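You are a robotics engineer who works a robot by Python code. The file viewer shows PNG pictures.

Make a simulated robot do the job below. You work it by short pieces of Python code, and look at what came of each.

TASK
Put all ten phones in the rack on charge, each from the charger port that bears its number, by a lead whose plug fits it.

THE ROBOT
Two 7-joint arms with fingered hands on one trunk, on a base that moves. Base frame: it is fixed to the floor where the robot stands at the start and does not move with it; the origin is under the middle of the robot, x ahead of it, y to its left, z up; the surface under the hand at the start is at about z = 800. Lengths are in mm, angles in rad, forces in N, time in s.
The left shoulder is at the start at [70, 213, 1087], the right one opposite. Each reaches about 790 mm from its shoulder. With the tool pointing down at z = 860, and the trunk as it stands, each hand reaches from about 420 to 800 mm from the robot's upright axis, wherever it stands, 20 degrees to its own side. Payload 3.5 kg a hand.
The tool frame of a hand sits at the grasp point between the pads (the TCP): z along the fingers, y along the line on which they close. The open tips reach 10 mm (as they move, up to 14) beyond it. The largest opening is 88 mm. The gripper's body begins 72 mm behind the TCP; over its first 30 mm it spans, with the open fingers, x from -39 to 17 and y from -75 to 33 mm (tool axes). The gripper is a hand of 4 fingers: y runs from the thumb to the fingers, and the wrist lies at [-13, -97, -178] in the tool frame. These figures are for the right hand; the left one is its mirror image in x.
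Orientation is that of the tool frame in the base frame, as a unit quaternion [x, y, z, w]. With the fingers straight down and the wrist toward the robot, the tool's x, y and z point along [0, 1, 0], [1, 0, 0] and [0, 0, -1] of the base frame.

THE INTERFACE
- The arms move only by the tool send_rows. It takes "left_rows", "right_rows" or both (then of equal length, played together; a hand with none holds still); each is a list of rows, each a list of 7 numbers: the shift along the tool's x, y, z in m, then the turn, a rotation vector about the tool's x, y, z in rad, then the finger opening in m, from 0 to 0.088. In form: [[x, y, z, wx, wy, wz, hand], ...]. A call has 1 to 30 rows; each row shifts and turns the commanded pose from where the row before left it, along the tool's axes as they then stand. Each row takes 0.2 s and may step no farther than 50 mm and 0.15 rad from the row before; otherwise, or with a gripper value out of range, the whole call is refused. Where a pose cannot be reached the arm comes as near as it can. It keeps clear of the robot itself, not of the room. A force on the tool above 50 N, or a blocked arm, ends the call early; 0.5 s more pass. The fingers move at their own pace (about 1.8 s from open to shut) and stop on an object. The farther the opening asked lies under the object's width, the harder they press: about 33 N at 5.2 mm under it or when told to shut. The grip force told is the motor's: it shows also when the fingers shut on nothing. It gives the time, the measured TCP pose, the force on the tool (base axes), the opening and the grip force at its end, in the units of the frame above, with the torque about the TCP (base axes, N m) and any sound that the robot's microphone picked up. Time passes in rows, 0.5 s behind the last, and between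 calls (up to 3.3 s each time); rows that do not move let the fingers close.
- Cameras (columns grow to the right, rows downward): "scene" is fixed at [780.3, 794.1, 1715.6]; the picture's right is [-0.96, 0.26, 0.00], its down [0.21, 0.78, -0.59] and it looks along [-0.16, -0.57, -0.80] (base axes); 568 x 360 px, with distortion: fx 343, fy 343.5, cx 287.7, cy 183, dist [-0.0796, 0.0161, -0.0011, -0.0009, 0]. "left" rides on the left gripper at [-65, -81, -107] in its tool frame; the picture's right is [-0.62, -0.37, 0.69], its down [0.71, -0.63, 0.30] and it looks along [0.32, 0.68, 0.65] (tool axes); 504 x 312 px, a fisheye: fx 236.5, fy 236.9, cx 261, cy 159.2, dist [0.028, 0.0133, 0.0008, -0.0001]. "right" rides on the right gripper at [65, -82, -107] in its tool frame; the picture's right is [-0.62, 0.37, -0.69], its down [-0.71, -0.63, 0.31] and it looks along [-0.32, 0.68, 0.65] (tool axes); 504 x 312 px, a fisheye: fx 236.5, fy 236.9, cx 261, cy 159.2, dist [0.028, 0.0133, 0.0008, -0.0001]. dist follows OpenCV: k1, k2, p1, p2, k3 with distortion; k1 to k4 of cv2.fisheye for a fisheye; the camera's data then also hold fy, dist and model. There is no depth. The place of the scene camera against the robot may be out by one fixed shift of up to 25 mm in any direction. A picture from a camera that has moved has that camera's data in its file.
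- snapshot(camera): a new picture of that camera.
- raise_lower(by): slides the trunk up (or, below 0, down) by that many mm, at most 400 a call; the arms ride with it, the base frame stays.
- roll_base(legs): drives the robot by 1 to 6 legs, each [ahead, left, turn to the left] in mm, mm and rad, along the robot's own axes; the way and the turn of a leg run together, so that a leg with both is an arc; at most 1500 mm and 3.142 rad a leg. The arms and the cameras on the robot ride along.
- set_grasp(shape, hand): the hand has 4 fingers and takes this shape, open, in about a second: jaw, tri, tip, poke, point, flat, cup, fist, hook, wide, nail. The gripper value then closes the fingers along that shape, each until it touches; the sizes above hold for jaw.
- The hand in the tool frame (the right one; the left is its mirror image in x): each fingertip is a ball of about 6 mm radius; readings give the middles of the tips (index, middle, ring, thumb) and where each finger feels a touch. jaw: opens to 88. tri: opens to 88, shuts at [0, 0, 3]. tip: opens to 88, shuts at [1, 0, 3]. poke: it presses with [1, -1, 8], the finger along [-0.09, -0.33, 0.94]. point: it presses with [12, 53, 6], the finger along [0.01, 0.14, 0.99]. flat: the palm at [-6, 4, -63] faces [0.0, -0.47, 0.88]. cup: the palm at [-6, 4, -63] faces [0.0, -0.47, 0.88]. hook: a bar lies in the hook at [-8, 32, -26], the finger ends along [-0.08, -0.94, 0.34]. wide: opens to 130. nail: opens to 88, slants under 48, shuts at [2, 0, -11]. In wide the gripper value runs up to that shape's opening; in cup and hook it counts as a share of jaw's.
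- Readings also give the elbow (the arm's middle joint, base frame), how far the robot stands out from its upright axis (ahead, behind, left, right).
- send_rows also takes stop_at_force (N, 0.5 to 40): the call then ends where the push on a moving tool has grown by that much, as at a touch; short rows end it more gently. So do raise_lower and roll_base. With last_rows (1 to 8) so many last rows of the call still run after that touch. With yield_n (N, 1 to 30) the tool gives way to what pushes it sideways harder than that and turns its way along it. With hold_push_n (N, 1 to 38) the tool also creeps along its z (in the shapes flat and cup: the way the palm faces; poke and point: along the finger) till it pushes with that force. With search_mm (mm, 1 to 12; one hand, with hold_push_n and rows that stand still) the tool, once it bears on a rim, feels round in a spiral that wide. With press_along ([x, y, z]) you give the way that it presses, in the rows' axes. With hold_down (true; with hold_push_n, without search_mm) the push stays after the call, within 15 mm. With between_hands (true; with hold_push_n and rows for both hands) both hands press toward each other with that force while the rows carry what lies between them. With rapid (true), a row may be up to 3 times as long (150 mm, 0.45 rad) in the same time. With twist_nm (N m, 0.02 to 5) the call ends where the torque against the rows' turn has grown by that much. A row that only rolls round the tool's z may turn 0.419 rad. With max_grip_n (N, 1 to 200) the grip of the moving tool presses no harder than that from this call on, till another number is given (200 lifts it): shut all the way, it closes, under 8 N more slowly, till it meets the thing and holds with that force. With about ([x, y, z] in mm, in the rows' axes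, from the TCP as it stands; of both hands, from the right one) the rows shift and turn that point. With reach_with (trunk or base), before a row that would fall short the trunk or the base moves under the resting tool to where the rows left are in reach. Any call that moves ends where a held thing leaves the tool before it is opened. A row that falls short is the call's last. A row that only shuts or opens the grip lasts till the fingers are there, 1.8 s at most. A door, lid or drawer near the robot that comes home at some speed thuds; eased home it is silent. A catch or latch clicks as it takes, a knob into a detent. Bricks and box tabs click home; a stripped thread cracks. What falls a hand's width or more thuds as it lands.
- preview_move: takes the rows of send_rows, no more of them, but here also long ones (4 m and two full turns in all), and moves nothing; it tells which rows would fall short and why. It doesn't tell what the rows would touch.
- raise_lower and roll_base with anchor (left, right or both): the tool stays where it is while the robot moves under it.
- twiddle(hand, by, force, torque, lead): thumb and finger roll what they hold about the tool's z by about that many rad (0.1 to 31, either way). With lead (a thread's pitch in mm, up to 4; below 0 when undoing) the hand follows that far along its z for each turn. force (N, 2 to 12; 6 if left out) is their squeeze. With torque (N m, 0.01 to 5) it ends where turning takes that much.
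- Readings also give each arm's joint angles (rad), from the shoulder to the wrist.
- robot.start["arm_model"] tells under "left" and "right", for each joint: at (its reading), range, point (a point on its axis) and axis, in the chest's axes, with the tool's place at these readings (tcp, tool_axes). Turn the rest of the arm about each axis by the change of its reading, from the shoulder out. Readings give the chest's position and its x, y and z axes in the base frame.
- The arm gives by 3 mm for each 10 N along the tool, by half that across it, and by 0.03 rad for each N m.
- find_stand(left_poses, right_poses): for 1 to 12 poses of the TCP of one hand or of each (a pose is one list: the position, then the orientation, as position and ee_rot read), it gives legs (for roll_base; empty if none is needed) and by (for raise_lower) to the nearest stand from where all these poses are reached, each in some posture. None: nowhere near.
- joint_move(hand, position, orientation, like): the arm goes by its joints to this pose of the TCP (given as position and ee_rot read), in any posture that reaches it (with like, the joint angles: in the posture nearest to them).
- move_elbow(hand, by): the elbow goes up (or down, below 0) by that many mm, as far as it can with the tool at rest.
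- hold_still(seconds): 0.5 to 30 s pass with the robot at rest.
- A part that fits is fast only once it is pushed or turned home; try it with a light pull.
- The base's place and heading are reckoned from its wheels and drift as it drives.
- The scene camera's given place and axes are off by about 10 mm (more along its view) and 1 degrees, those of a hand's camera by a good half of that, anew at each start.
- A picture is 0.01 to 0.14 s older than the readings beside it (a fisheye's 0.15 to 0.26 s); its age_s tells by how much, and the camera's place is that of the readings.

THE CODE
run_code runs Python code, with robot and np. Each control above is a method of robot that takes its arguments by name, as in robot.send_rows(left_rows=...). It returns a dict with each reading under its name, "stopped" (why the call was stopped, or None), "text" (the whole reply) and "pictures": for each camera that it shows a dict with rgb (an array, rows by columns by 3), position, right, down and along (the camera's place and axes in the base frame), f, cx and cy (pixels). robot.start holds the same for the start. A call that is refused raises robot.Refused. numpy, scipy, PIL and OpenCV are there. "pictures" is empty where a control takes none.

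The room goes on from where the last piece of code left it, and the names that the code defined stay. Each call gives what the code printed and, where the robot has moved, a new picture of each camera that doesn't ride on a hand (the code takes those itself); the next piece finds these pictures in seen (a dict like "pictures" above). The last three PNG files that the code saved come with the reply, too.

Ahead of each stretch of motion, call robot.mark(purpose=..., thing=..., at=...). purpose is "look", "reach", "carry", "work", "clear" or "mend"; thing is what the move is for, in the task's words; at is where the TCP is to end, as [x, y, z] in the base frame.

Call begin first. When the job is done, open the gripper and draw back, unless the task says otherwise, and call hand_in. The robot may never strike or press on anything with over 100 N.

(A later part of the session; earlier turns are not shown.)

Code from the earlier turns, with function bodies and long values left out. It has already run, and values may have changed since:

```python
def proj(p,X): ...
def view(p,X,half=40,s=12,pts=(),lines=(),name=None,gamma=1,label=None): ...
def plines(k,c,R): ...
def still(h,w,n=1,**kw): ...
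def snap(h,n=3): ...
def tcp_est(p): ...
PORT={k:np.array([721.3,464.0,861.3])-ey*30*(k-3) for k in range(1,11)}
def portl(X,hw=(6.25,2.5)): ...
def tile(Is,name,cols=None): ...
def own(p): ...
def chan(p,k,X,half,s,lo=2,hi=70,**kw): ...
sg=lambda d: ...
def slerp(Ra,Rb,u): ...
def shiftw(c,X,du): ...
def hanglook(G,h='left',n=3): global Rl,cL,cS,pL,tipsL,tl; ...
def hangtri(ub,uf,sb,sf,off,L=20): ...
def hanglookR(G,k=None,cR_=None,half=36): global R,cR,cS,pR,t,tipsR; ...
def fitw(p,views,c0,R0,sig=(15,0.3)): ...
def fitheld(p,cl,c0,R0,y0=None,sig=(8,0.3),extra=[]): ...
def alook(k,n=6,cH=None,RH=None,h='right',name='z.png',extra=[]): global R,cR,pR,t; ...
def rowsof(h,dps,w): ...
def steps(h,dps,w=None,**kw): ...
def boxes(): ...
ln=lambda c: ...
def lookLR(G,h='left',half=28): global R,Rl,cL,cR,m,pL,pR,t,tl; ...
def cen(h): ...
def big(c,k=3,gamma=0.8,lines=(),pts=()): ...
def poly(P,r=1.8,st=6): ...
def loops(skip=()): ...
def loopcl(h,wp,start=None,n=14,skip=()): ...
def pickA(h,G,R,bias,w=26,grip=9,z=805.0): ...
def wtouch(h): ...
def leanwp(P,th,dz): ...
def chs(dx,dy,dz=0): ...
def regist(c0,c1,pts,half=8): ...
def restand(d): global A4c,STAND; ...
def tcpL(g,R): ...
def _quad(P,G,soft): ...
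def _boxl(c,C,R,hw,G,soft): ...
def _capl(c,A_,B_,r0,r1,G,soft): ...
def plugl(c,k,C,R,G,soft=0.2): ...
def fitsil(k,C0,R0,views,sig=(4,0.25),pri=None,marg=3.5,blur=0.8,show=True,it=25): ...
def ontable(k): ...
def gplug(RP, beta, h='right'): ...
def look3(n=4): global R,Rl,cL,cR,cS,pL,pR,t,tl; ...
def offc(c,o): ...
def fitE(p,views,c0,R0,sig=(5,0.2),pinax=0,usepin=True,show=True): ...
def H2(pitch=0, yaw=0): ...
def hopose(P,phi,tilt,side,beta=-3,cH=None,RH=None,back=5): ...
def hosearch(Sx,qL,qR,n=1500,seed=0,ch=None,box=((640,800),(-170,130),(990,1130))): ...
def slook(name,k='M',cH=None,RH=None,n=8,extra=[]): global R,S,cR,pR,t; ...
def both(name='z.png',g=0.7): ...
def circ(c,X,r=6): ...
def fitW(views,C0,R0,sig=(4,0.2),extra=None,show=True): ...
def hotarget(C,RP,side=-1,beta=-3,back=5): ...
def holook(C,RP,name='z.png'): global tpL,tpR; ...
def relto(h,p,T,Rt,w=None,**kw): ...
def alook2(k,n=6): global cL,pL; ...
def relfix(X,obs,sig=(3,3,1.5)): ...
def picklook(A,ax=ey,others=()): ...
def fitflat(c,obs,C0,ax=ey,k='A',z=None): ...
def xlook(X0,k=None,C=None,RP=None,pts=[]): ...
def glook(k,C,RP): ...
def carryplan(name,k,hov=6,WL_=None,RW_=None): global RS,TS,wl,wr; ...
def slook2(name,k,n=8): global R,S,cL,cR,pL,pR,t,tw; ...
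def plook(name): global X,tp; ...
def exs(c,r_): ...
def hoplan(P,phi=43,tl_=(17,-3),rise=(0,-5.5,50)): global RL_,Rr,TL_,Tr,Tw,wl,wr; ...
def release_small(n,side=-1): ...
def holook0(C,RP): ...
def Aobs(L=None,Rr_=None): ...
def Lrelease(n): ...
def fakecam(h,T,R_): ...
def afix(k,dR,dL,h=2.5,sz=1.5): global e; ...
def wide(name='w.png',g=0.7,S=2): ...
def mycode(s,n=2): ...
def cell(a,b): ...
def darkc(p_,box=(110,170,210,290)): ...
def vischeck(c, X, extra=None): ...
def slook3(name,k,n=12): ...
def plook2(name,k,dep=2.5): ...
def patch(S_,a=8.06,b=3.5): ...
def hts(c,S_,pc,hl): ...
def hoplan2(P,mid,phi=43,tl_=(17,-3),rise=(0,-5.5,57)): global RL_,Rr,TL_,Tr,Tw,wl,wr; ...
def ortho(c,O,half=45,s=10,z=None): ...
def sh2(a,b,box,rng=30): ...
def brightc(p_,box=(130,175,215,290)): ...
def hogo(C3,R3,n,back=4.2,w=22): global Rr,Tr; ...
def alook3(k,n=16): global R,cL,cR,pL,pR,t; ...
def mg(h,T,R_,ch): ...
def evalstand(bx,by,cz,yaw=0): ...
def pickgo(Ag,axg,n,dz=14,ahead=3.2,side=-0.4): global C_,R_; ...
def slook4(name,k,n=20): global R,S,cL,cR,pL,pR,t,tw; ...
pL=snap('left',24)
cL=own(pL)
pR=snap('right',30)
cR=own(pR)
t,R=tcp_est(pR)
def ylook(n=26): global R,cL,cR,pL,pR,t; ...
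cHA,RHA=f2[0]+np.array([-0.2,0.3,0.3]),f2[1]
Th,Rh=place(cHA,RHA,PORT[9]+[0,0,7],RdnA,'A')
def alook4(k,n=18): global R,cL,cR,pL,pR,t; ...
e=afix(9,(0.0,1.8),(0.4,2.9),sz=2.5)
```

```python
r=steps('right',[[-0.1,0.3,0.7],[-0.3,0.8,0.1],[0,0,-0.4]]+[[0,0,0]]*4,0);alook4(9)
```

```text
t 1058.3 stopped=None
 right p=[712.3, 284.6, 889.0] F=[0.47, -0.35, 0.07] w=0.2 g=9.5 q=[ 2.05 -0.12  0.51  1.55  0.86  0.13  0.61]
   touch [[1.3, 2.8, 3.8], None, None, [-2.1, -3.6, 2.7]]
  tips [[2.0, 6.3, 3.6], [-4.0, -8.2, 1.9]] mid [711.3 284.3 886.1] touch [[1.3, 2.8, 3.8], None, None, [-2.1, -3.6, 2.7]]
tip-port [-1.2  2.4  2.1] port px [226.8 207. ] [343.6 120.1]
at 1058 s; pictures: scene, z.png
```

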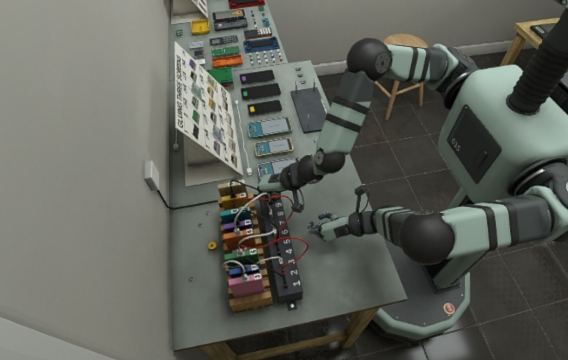

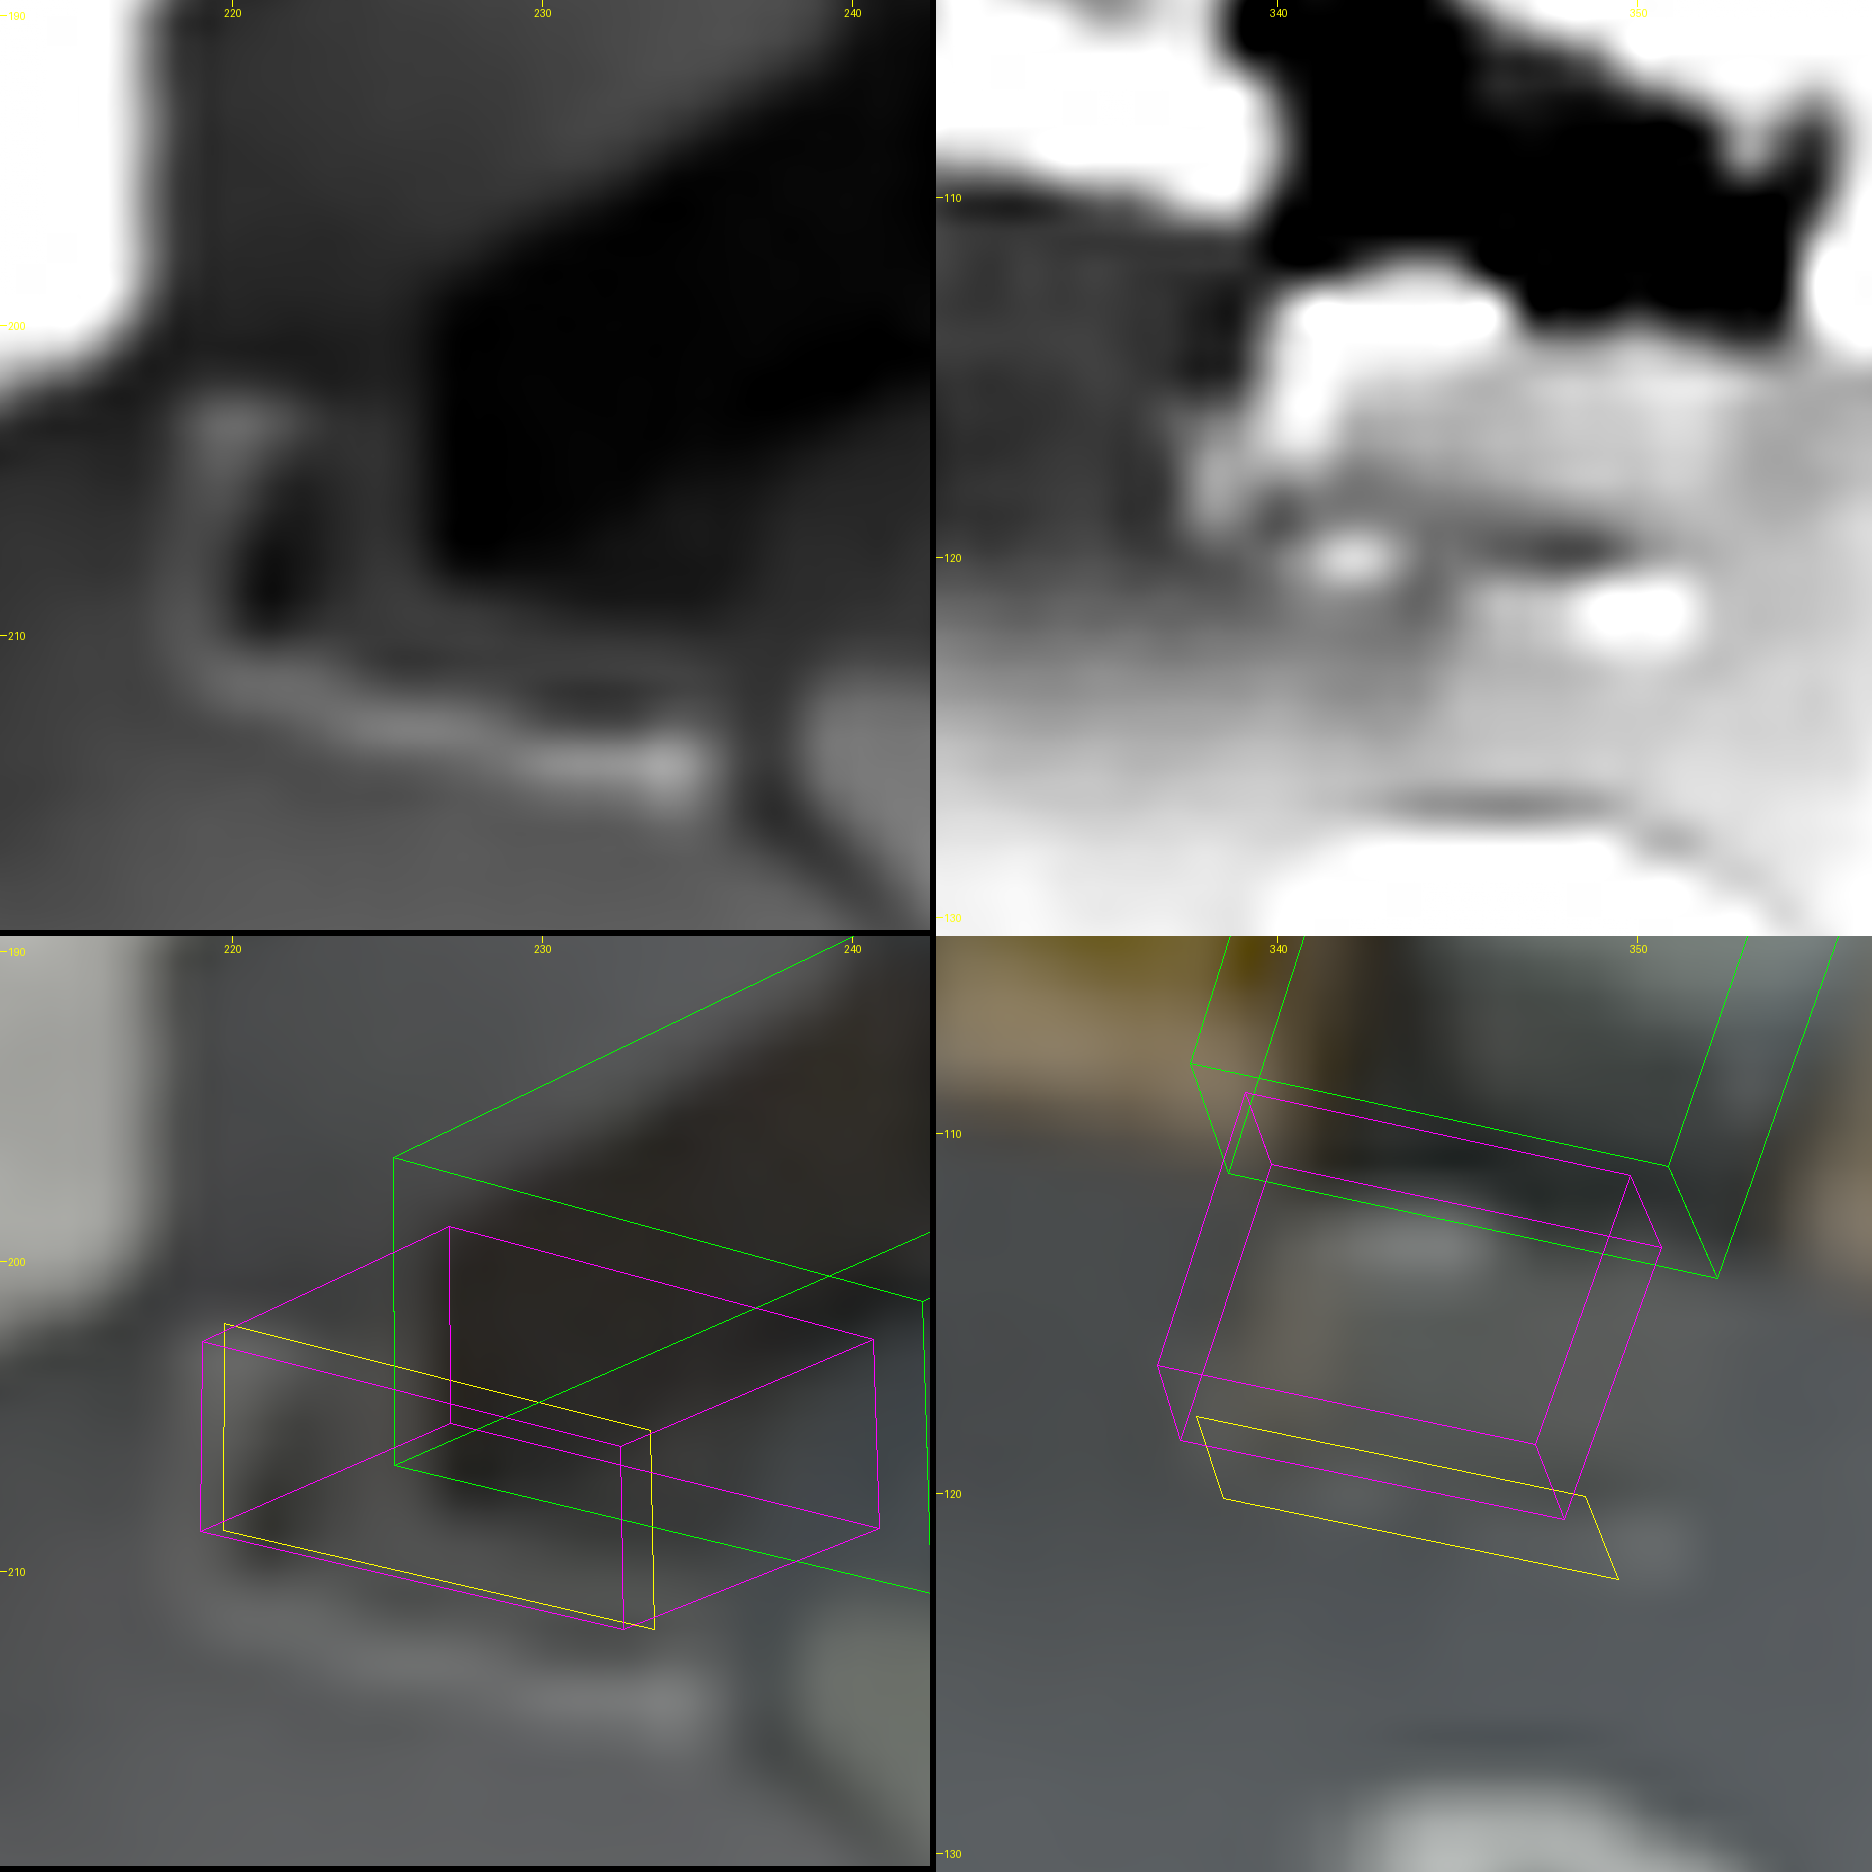

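```python
r=steps('right',[[0,0.2,1.3],[0,0.8,0.5]]+[[0,0,0]]*4,0);alook4(9)
```

```text
t 1059.6 stopped=None
 right p=[711.7, 284.5, 891.4] F=[-0.11, 0.06, 0.05] w=0.2 g=8.9 q=[ 2.06 -0.12  0.52  1.55  0.86  0.13  0.61]
   touch [[0.7, 3.2, 4.1], None, None, [-1.9, -3.7, 2.1]]
  tips [[2.0, 6.3, 3.6], [-4.0, -8.2, 1.9]] mid [710.7 284.1 888.5] touch [[0.7, 3.2, 4.1], None, None, [-1.9, -3.7, 2.1]]
tip-port [-1.4  2.7  4.6] port px [225.  207.6] [343.6 120.1]
at 1060 s; pictures: scene, z.png
```

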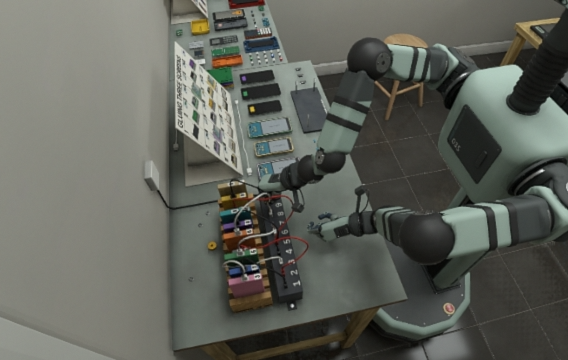

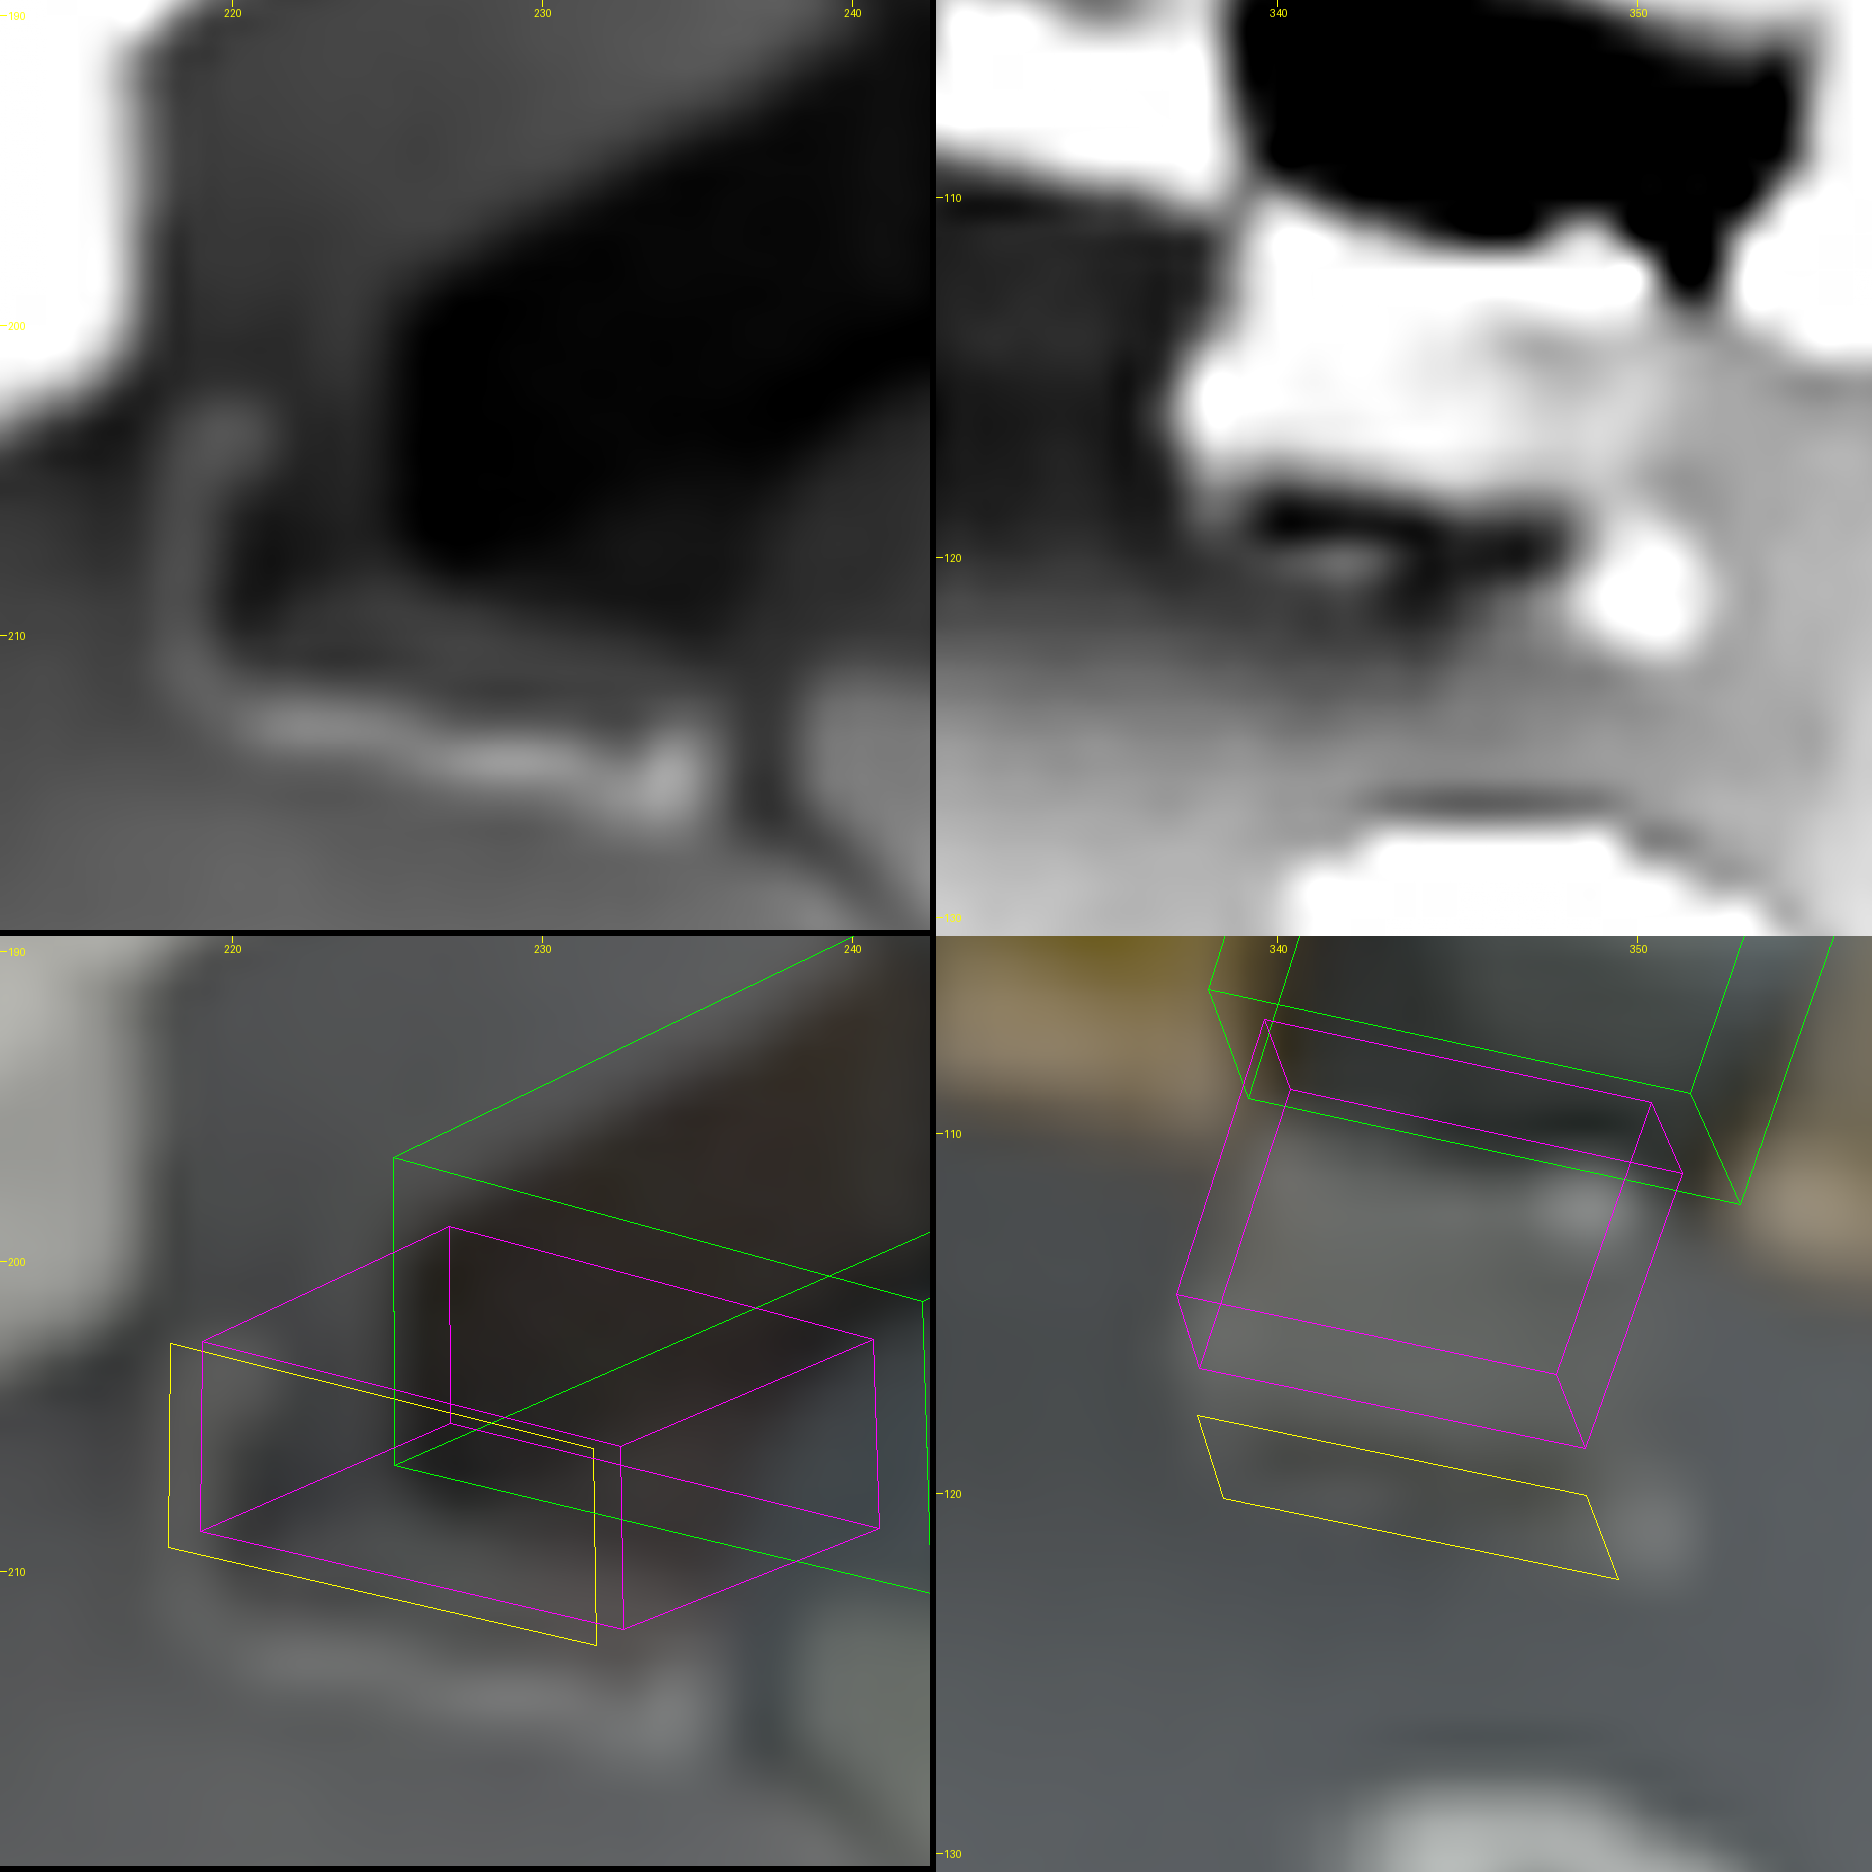

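```python
r=steps('right',[[-0.1,-0.6,-0.6],[-0.1,-0.2,-1.0]]+[[0,0,-1.4]]*5,0,stop_at_force=2.5,max_grip_n=9);print(r.get('heard'));r=still('right',0,2);print(r.get('heard'));alook4(9)
```

```text
t 1061.2 stopped=stopped in row 5 (right hand): the force on the tool changed by as much as was asked; the commanded pose now lies on the row's line, as far along as the tool got
 right p=[713.0, 283.9, 888.9] F=[0.5, 0.4, -0.5] w=0.2 g=9.0 q=[ 2.05 -0.12  0.51  1.54  0.86  0.13  0.62]
   touch [[0.8, 2.9, 3.4], None, None, [-2.7, -5.2, 3.2]]
  tips [[2.0, 6.3, 3.6], [-4.0, -8.2, 1.9]] mid [712.  283.5 886. ] touch [[0.8, 2.9, 3.4], None, None, [-2.7, -5.2, 3.2]]
None
None
tip-port [-0.9  2.2  2. ] port px [226.7 207.3] [343.5 120.1]
at 1062 s; pictures: scene, z.png
```

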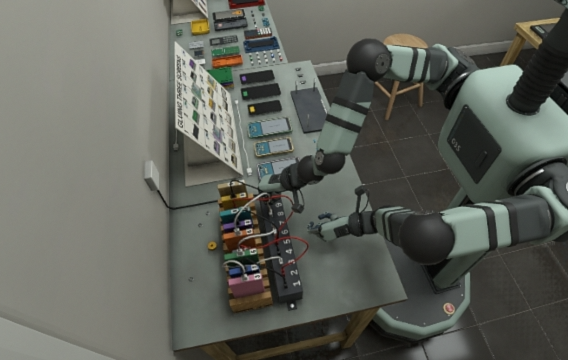

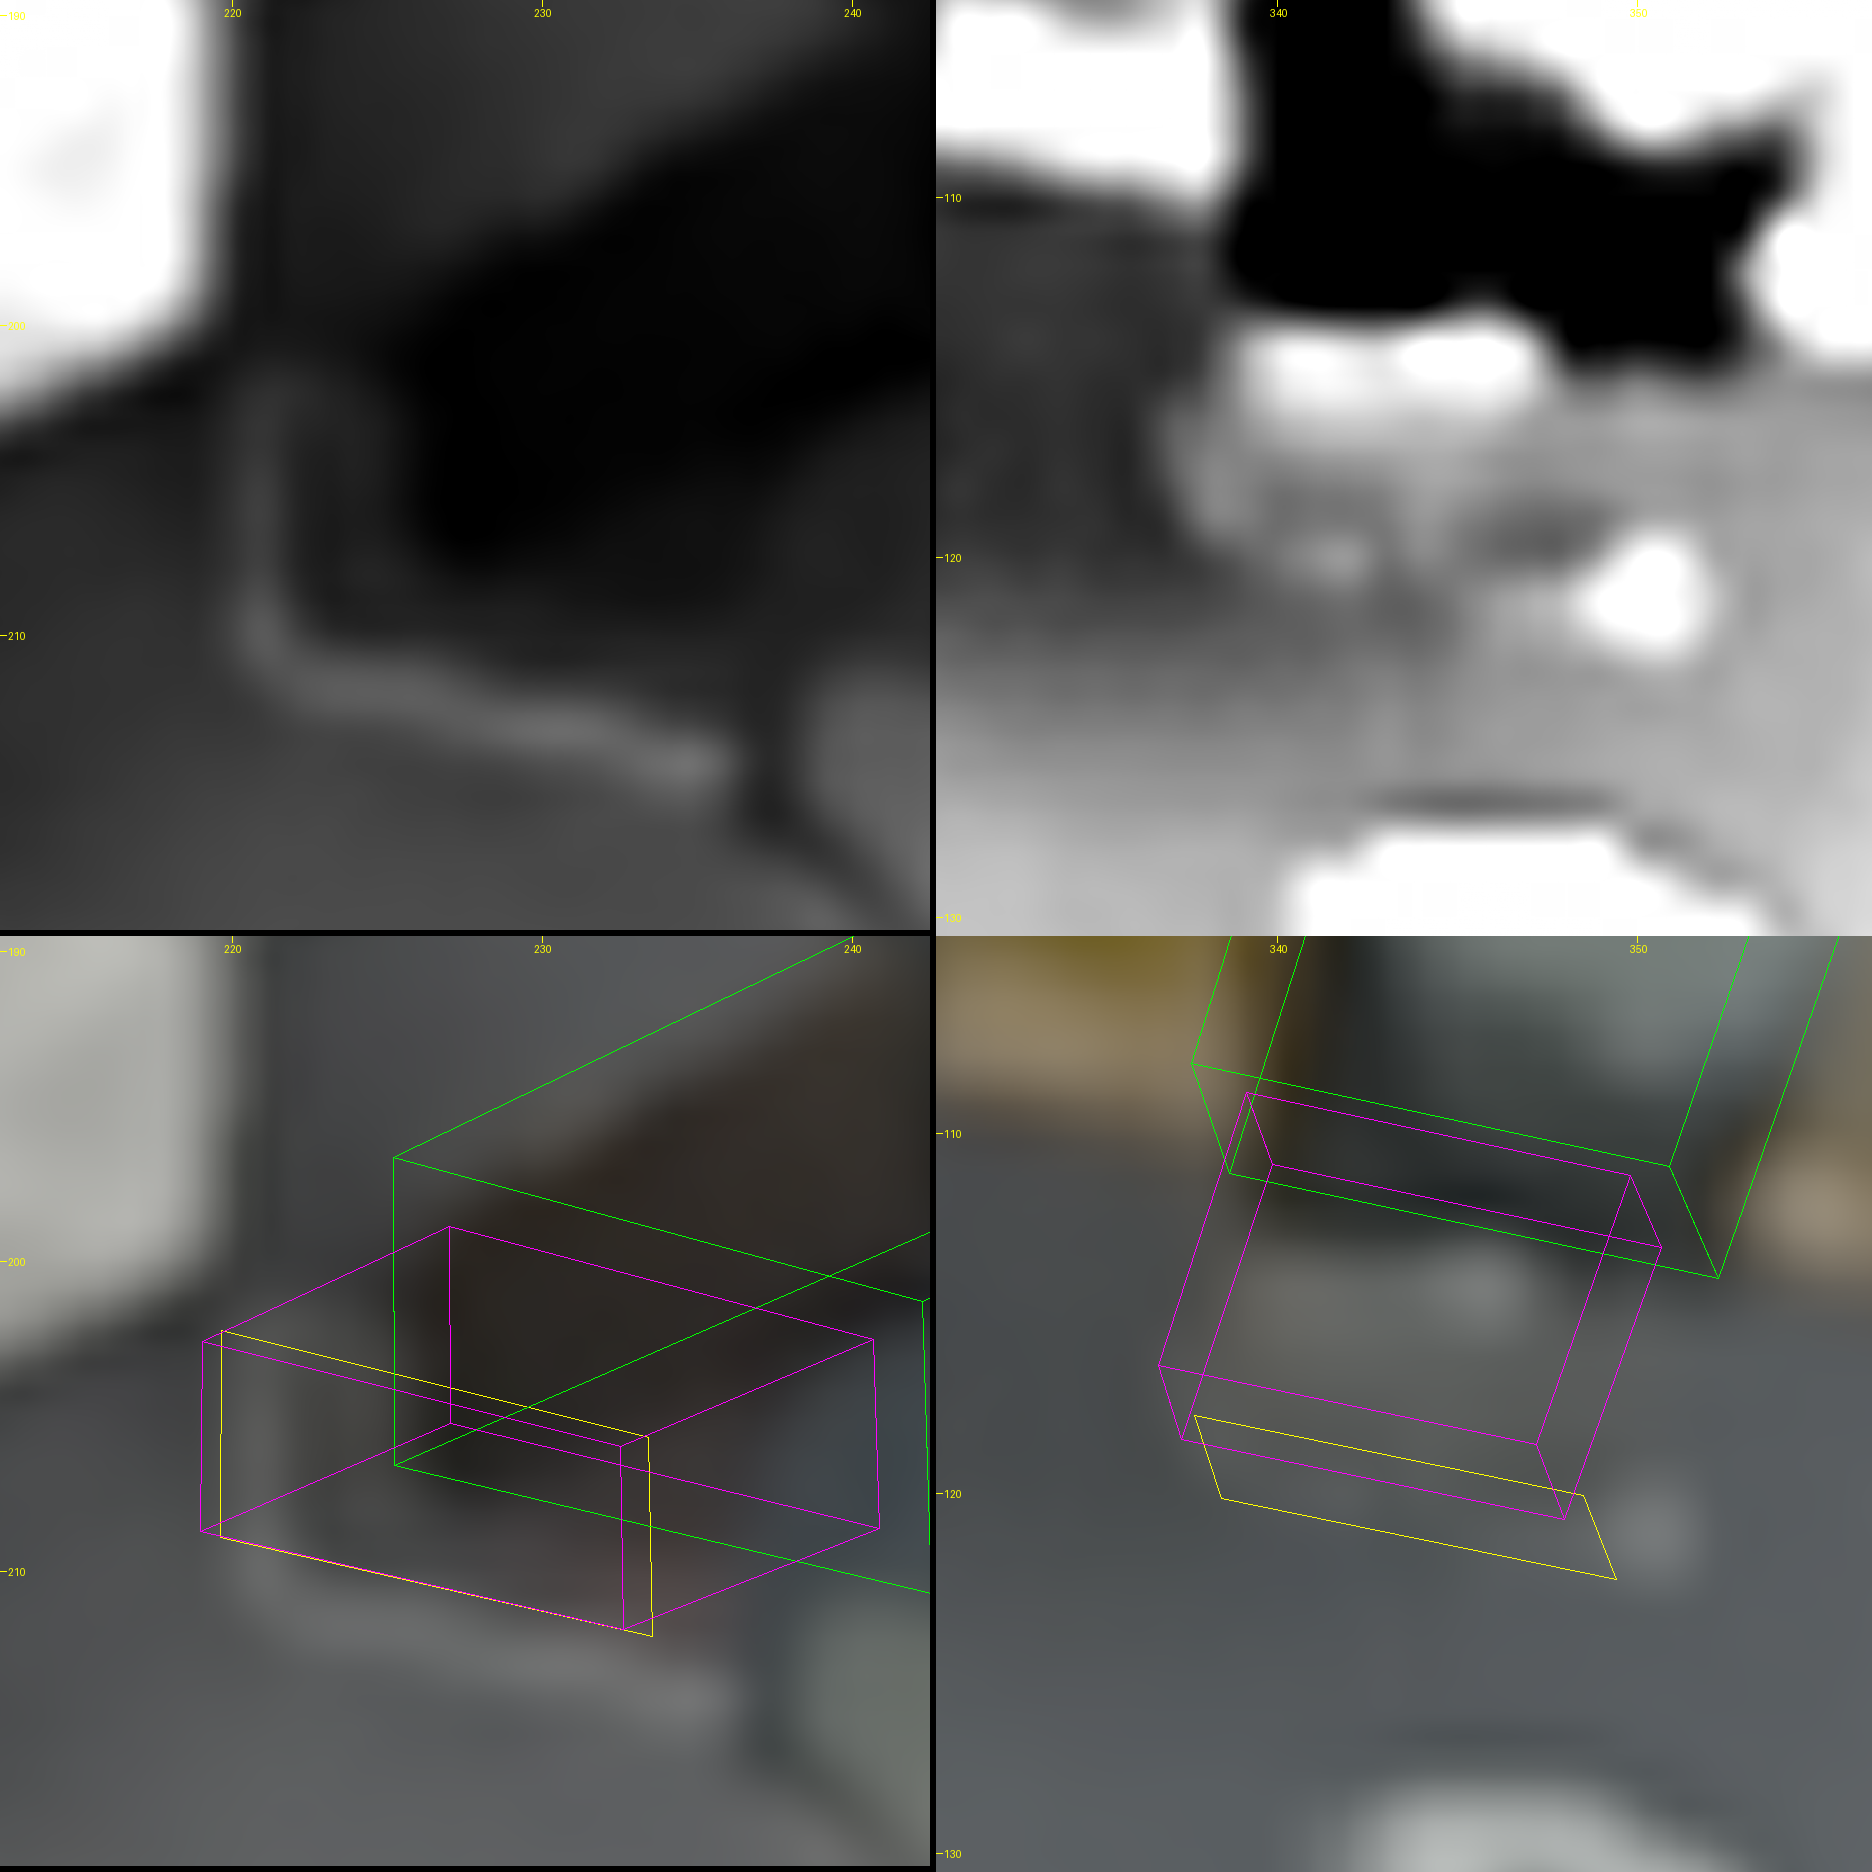

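```python
r=steps('right',[[-0.1,0,-1.5]]*4+[[0,0,0]]*3,0,max_grip_n=9);print(r.get('heard'));alook4(9,10)
```

```text
t 1063.1 stopped=None
 right p=[712.6, 283.6, 886.4] F=[0.41, 0.25, 5.91] w=0.2 g=8.4 q=[ 2.04 -0.12  0.51  1.54  0.86  0.14  0.62]
   touch [[0.9, 3.2, 3.8], None, None, [-2.0, -3.9, 2.9]]
  tips [[2.0, 6.3, 3.6], [-4.0, -8.2, 1.9]] mid [711.6 283.3 883.5] touch [[0.9, 3.2, 3.8], None, None, [-2.0, -3.9, 2.9]]
None
tip-port [-0.7  1.4 -1.1] port px [228.5 206.2] [343.6 120. ]
at 1063 s; pictures: scene, z.png
```

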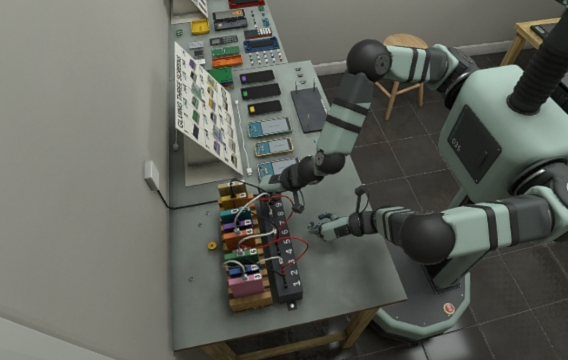

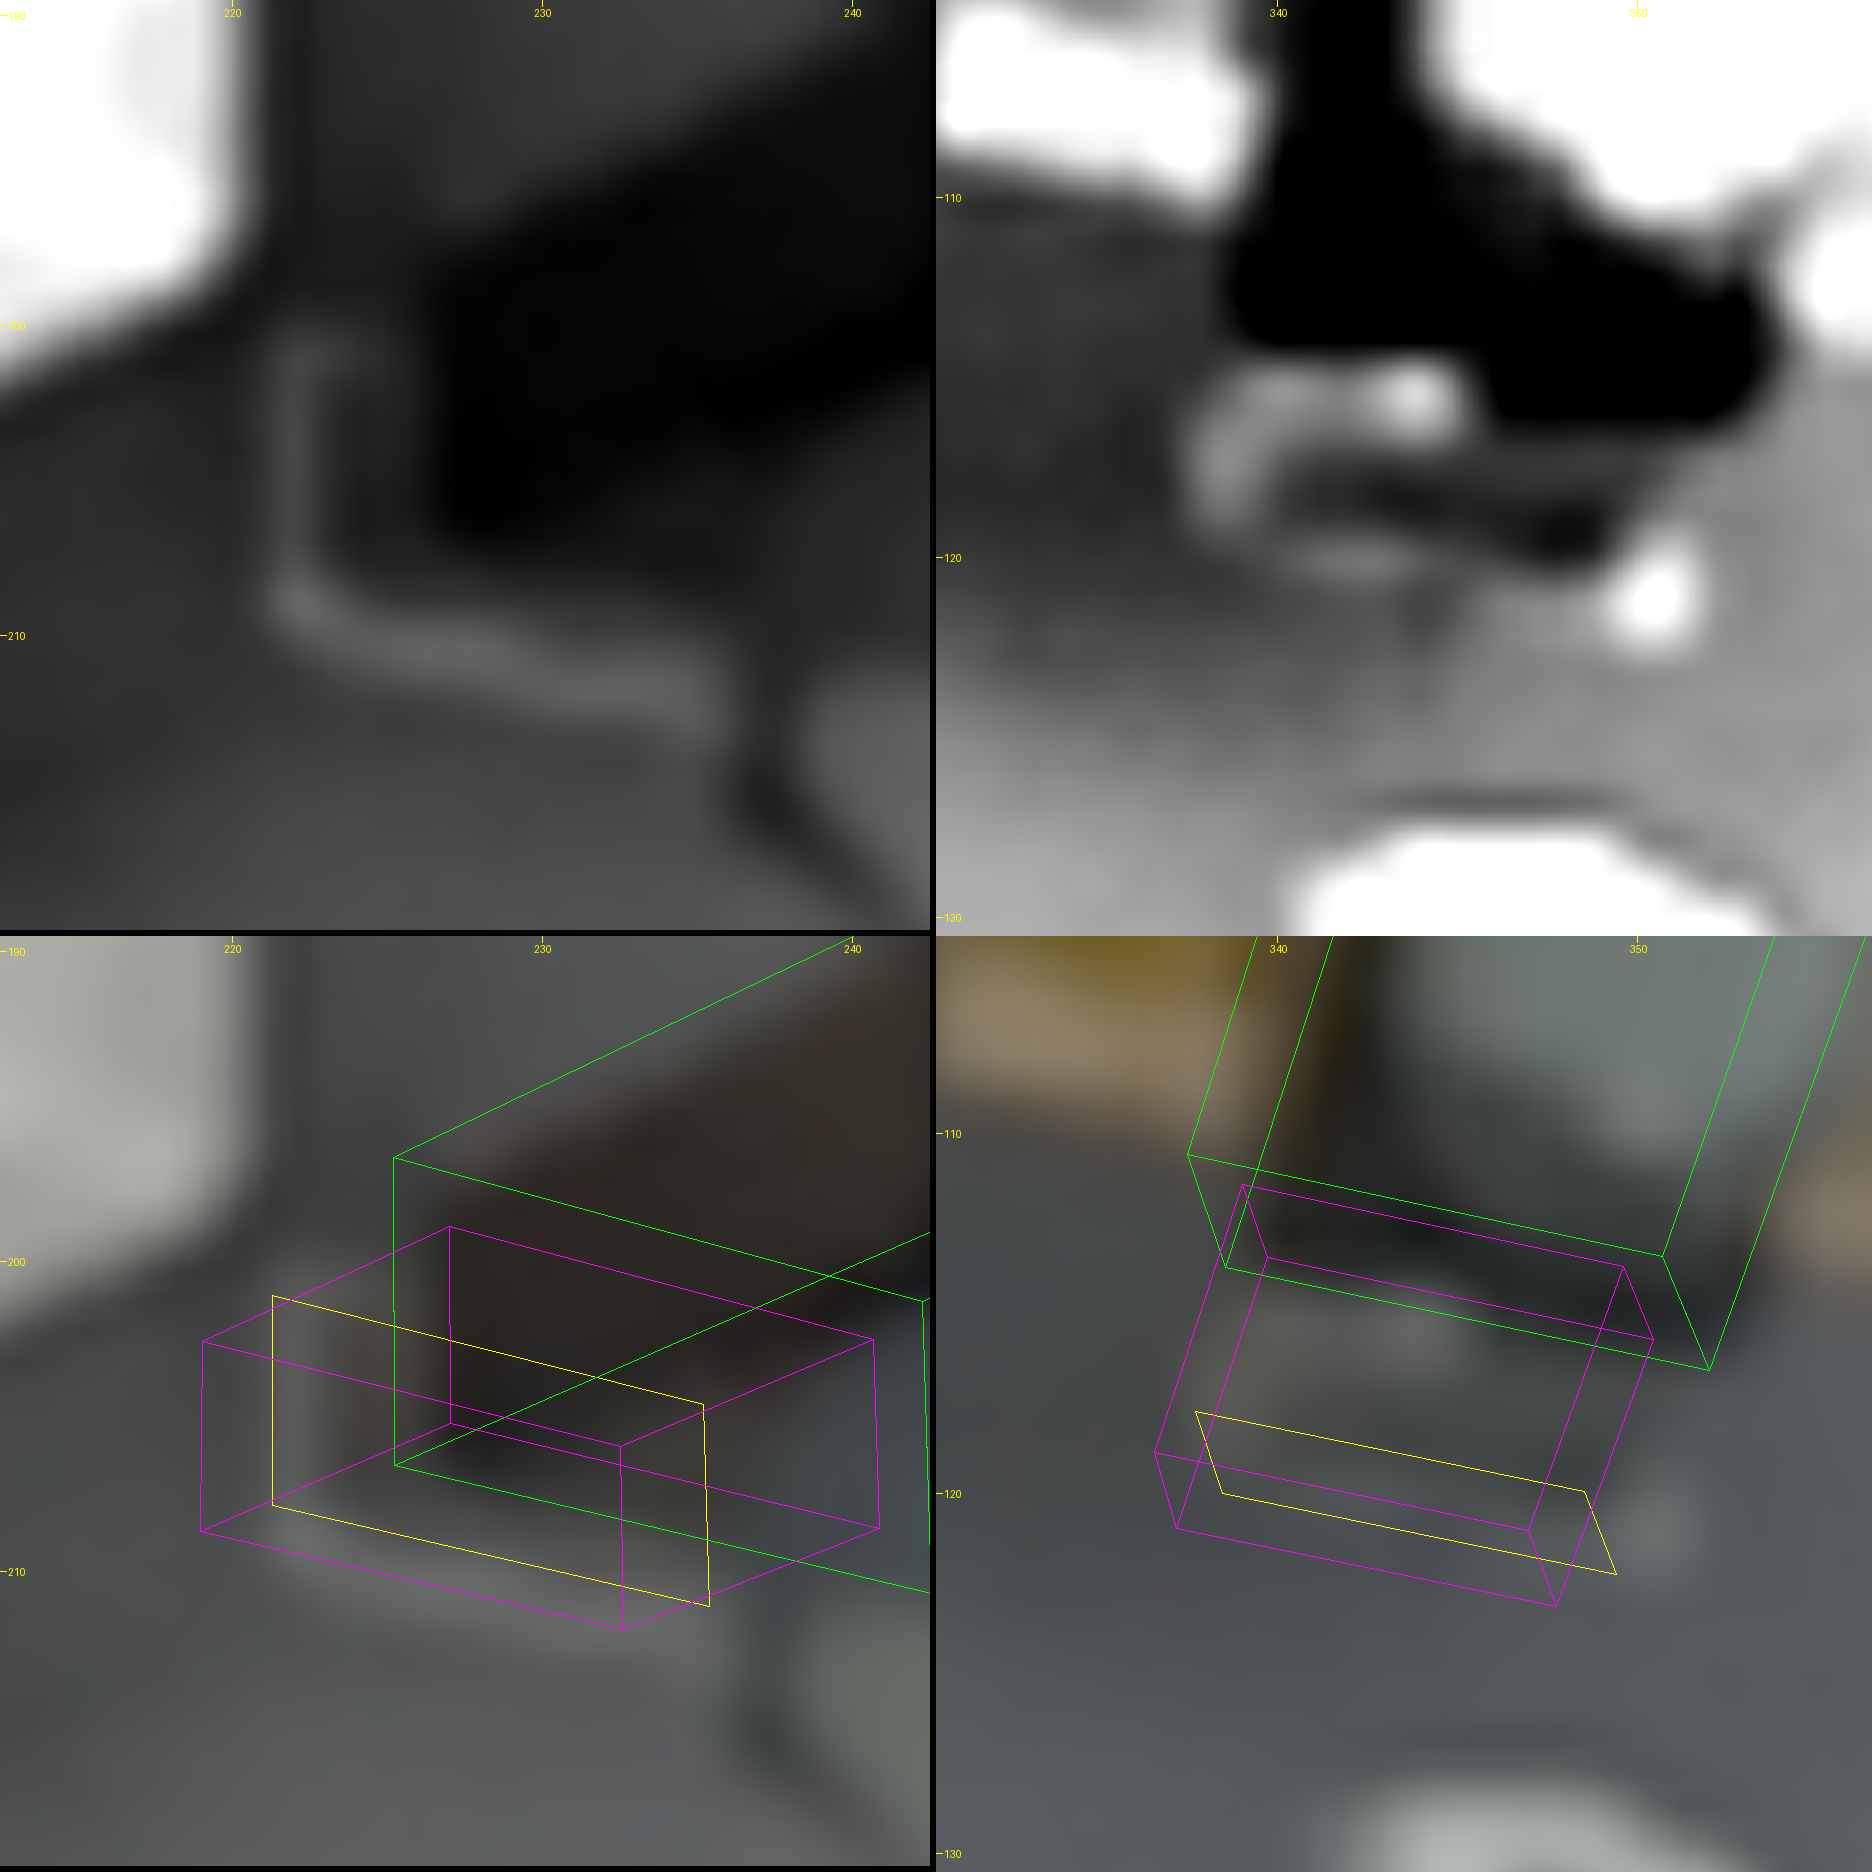

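```python
r=steps('right',[[0,0,-2]]*5+[[0,0,0]]*3,0,max_grip_n=12);print(r.get('heard'));alook4(9,10)
```

```text
t 1064.8 stopped=None
 right p=[713.7, 284.3, 878.6] F=[0.0, -0.45, 12.33] w=0.2 g=11.9 q=[ 2.02 -0.12  0.5   1.52  0.86  0.15  0.62]
   touch [[1.1, 2.8, 4.5], None, None, [-3.0, -3.7, 3.0]]
 heard: snap
  tips [[2.8, 4.8, 3.6], [-4.6, -7.4, 2.0]] mid [712.4 284.2 875.6] touch [[1.1, 2.8, 4.5], None, None, [-3.0, -3.7, 3.0]]
snap
tip-port [ 0.   1.7 -7.8] port px [234.6 204.7] [343.  119.5]
at 1065 s; pictures: scene, z.png
```

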